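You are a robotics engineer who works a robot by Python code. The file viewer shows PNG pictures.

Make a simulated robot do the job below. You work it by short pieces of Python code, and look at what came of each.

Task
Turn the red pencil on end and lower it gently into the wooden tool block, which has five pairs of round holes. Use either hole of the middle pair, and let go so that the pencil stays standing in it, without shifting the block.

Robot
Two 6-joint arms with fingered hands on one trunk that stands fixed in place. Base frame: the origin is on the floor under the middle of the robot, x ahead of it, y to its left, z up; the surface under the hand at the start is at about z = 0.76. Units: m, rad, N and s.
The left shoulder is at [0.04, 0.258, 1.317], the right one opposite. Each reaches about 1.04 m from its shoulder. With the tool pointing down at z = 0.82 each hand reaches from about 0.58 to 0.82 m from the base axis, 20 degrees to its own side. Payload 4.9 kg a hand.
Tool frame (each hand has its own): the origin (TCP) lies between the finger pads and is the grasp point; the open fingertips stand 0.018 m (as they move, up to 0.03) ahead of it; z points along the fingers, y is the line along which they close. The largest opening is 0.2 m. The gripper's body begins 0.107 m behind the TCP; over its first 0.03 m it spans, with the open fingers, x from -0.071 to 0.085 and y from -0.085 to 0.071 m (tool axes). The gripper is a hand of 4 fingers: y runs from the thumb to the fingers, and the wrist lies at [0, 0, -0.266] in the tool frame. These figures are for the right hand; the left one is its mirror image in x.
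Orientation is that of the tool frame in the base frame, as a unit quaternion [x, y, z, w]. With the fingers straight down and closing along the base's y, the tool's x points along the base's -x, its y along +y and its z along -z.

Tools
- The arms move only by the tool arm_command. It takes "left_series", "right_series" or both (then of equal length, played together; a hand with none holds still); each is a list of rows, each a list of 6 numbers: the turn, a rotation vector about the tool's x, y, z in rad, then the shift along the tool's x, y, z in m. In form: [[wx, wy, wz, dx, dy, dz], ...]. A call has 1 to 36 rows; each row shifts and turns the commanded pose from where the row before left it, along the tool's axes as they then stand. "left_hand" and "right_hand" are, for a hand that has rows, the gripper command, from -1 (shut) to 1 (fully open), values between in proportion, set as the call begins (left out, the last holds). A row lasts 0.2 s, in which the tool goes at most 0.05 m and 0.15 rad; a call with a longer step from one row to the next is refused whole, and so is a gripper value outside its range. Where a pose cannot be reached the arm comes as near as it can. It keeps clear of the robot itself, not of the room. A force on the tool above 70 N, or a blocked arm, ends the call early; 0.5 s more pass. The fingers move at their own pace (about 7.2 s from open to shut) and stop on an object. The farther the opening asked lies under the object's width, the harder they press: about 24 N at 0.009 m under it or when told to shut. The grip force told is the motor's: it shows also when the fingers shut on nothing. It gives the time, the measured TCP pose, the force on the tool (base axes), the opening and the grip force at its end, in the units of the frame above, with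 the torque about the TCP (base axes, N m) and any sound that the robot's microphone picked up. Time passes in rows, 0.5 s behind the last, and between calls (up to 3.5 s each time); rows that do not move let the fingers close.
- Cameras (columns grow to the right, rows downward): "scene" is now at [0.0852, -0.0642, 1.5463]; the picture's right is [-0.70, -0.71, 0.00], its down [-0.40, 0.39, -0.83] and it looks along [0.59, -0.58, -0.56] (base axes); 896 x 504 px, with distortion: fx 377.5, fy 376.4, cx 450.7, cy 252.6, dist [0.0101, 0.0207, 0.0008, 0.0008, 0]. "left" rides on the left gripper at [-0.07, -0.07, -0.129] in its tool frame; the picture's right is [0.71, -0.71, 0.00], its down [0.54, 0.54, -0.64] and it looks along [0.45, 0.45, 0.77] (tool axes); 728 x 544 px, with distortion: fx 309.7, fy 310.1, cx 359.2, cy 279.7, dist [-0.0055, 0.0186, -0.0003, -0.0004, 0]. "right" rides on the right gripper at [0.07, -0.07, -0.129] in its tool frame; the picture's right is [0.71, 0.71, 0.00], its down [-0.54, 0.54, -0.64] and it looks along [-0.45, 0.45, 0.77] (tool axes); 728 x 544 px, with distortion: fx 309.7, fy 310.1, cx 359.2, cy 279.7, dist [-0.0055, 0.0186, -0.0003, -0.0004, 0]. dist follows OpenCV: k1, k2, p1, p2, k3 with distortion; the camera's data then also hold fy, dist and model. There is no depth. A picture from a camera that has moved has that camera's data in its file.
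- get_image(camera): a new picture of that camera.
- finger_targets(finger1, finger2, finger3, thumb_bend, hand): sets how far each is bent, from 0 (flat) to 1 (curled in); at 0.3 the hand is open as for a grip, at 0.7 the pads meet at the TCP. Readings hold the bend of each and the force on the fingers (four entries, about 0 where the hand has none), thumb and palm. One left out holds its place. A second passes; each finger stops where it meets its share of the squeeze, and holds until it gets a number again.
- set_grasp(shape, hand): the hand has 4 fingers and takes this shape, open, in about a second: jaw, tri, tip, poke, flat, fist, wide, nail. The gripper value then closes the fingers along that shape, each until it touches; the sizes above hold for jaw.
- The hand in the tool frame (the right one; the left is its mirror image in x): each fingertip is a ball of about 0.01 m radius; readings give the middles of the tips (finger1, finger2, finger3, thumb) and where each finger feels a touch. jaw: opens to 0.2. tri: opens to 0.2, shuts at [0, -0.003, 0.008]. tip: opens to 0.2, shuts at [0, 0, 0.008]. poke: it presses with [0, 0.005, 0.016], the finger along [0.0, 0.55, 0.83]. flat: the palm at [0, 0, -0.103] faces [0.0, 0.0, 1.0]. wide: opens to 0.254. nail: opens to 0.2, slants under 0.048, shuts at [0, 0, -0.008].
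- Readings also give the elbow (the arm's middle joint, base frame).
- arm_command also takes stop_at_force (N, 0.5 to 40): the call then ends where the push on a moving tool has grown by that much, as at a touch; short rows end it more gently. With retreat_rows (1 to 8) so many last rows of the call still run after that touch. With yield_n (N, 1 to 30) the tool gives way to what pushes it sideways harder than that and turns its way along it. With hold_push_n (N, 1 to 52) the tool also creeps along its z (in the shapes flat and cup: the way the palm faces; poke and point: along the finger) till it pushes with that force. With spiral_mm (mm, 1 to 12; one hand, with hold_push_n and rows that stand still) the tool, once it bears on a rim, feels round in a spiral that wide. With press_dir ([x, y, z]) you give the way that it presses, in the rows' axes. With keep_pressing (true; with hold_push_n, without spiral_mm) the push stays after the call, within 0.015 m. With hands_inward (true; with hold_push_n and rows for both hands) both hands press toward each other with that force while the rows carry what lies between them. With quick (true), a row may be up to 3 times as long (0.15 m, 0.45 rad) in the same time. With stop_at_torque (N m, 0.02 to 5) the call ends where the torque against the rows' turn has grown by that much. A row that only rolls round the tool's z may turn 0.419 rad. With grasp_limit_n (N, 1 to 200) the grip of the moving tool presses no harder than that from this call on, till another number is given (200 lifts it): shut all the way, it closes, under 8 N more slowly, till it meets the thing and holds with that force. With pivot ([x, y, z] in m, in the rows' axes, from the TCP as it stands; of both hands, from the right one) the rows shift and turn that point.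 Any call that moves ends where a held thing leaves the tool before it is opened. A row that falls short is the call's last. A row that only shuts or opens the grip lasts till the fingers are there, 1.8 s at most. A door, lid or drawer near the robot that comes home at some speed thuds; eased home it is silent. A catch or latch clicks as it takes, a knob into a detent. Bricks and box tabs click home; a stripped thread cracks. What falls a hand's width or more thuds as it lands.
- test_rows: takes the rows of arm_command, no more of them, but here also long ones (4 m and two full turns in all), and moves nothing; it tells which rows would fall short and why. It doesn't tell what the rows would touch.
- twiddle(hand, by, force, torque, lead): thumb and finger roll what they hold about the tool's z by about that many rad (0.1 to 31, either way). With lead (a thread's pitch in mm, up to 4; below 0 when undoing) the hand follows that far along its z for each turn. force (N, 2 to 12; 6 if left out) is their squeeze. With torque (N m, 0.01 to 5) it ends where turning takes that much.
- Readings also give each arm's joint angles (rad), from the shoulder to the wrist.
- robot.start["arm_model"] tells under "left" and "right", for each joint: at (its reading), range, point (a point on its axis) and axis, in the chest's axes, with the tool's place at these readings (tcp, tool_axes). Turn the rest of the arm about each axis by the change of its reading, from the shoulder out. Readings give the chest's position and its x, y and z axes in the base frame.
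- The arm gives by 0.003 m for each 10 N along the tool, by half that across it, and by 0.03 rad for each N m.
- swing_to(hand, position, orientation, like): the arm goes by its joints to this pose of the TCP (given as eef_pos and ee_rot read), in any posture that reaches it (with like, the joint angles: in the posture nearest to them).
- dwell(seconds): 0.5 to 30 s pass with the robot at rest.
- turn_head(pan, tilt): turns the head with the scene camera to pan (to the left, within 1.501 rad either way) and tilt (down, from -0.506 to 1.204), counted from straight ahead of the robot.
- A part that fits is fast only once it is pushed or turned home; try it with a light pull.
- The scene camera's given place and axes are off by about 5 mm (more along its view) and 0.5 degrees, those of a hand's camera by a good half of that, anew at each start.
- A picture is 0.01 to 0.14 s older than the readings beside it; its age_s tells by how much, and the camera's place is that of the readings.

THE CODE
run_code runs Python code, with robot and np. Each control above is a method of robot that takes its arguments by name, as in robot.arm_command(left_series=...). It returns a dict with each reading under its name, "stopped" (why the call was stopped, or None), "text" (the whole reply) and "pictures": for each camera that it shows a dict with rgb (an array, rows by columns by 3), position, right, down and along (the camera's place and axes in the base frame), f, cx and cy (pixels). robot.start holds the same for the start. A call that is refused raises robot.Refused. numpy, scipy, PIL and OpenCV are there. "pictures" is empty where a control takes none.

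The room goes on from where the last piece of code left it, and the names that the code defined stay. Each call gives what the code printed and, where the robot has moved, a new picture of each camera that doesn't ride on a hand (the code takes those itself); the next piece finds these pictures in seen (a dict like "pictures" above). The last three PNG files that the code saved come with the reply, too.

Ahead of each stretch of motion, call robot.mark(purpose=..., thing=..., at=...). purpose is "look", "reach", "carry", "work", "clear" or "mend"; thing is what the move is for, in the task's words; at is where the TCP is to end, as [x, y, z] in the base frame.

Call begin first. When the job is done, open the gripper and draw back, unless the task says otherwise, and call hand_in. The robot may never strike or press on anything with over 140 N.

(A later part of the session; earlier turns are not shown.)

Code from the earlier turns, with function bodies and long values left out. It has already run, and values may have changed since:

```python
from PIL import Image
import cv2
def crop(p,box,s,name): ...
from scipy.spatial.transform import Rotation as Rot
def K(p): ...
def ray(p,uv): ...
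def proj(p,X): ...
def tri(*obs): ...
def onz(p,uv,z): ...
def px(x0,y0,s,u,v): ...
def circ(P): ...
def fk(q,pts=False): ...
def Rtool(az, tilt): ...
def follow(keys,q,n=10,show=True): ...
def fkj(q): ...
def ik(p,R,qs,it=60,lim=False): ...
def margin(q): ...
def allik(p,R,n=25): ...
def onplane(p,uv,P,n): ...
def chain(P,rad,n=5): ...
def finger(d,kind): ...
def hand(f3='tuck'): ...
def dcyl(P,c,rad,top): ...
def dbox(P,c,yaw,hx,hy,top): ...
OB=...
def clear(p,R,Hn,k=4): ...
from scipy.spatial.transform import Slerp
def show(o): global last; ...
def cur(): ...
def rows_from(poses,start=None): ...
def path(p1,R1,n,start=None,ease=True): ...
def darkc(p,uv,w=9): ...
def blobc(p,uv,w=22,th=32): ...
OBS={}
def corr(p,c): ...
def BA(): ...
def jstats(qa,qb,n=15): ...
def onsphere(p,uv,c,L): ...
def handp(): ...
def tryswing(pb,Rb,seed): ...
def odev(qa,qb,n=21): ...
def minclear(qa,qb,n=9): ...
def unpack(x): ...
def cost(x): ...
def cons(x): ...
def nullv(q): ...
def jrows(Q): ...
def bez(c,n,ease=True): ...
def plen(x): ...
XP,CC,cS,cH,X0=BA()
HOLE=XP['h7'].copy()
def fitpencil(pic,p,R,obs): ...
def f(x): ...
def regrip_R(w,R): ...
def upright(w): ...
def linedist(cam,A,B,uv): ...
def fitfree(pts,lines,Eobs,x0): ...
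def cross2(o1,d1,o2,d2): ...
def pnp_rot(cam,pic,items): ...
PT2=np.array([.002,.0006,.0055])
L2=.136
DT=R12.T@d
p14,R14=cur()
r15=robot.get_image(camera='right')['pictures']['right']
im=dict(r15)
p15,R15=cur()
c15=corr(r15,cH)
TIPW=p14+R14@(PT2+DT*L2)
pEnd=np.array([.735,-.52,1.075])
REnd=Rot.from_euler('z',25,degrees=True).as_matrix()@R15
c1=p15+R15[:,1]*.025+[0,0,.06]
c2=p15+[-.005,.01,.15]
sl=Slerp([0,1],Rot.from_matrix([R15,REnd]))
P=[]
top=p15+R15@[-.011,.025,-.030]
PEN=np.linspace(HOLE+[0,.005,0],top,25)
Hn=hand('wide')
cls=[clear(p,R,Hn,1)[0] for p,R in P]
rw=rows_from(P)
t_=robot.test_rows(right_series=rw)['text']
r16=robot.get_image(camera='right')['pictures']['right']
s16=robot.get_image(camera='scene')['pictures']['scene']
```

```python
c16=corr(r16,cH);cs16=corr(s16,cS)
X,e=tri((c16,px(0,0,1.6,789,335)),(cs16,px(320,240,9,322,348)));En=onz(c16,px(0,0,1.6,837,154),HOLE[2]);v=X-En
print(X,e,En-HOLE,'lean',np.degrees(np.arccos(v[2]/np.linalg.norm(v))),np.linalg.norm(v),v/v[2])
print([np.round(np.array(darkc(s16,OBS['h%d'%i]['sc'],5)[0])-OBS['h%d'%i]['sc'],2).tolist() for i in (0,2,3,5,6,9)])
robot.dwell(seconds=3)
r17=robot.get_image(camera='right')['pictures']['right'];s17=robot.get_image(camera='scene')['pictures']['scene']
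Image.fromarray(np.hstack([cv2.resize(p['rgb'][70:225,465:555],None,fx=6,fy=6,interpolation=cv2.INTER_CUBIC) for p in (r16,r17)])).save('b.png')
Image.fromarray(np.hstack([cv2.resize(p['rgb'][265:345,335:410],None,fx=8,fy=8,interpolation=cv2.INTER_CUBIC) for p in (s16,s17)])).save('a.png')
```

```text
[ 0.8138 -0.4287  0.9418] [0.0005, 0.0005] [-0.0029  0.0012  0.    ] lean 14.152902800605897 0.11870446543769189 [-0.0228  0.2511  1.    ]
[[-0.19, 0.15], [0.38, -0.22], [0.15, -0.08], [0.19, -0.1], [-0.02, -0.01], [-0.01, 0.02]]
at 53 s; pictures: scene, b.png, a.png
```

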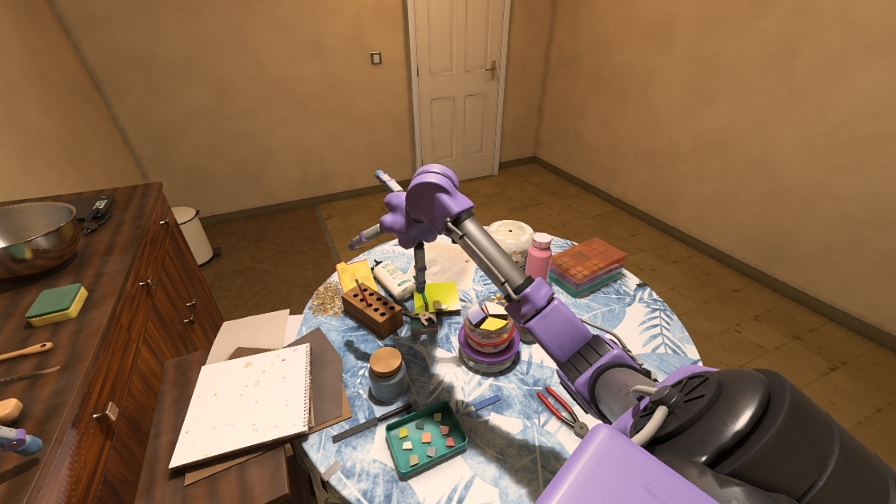

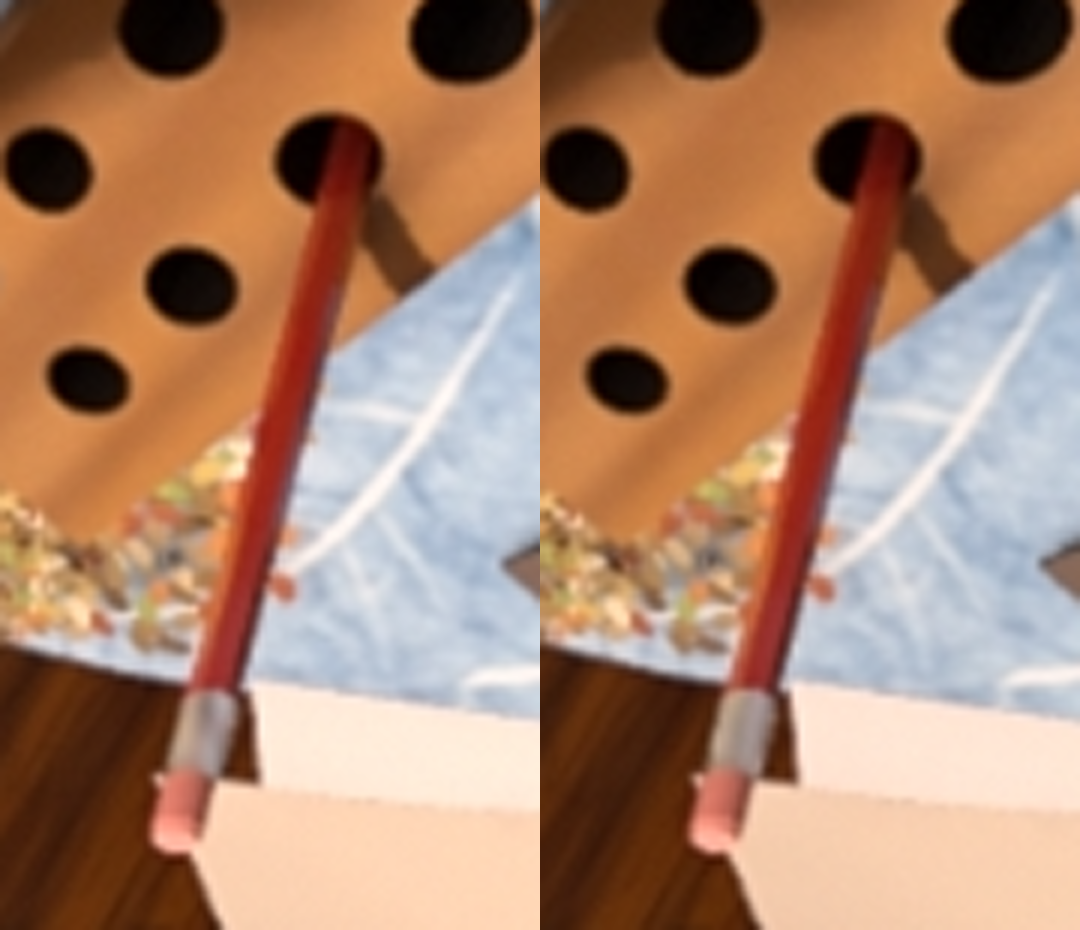

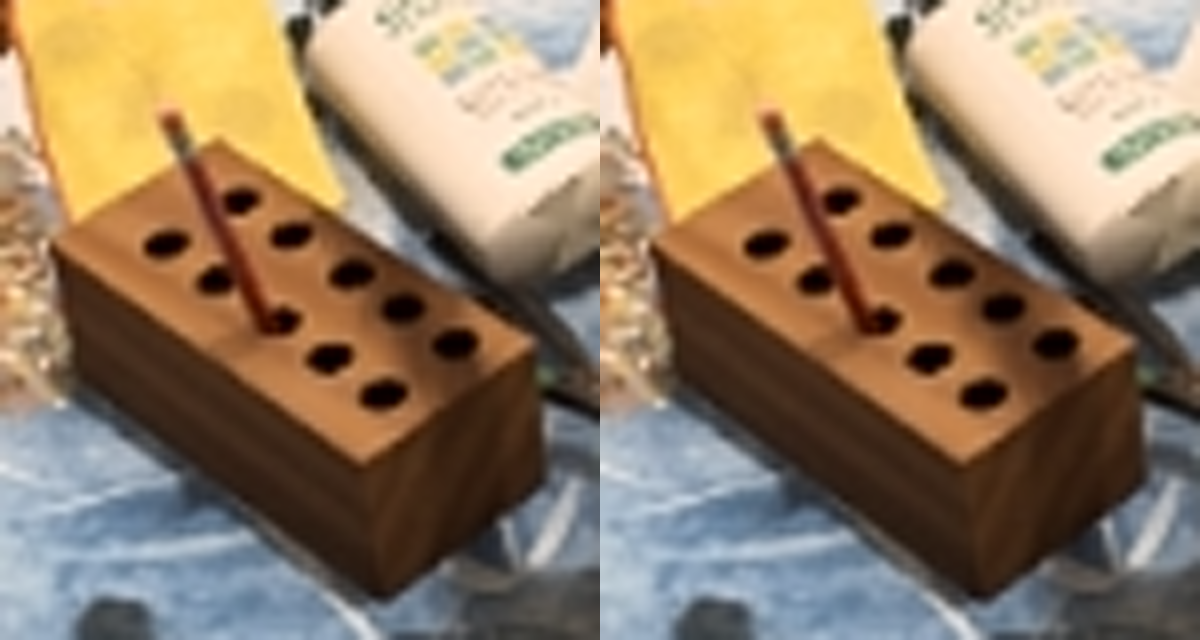

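Request:
hand_in()

```text
Handed in.
```

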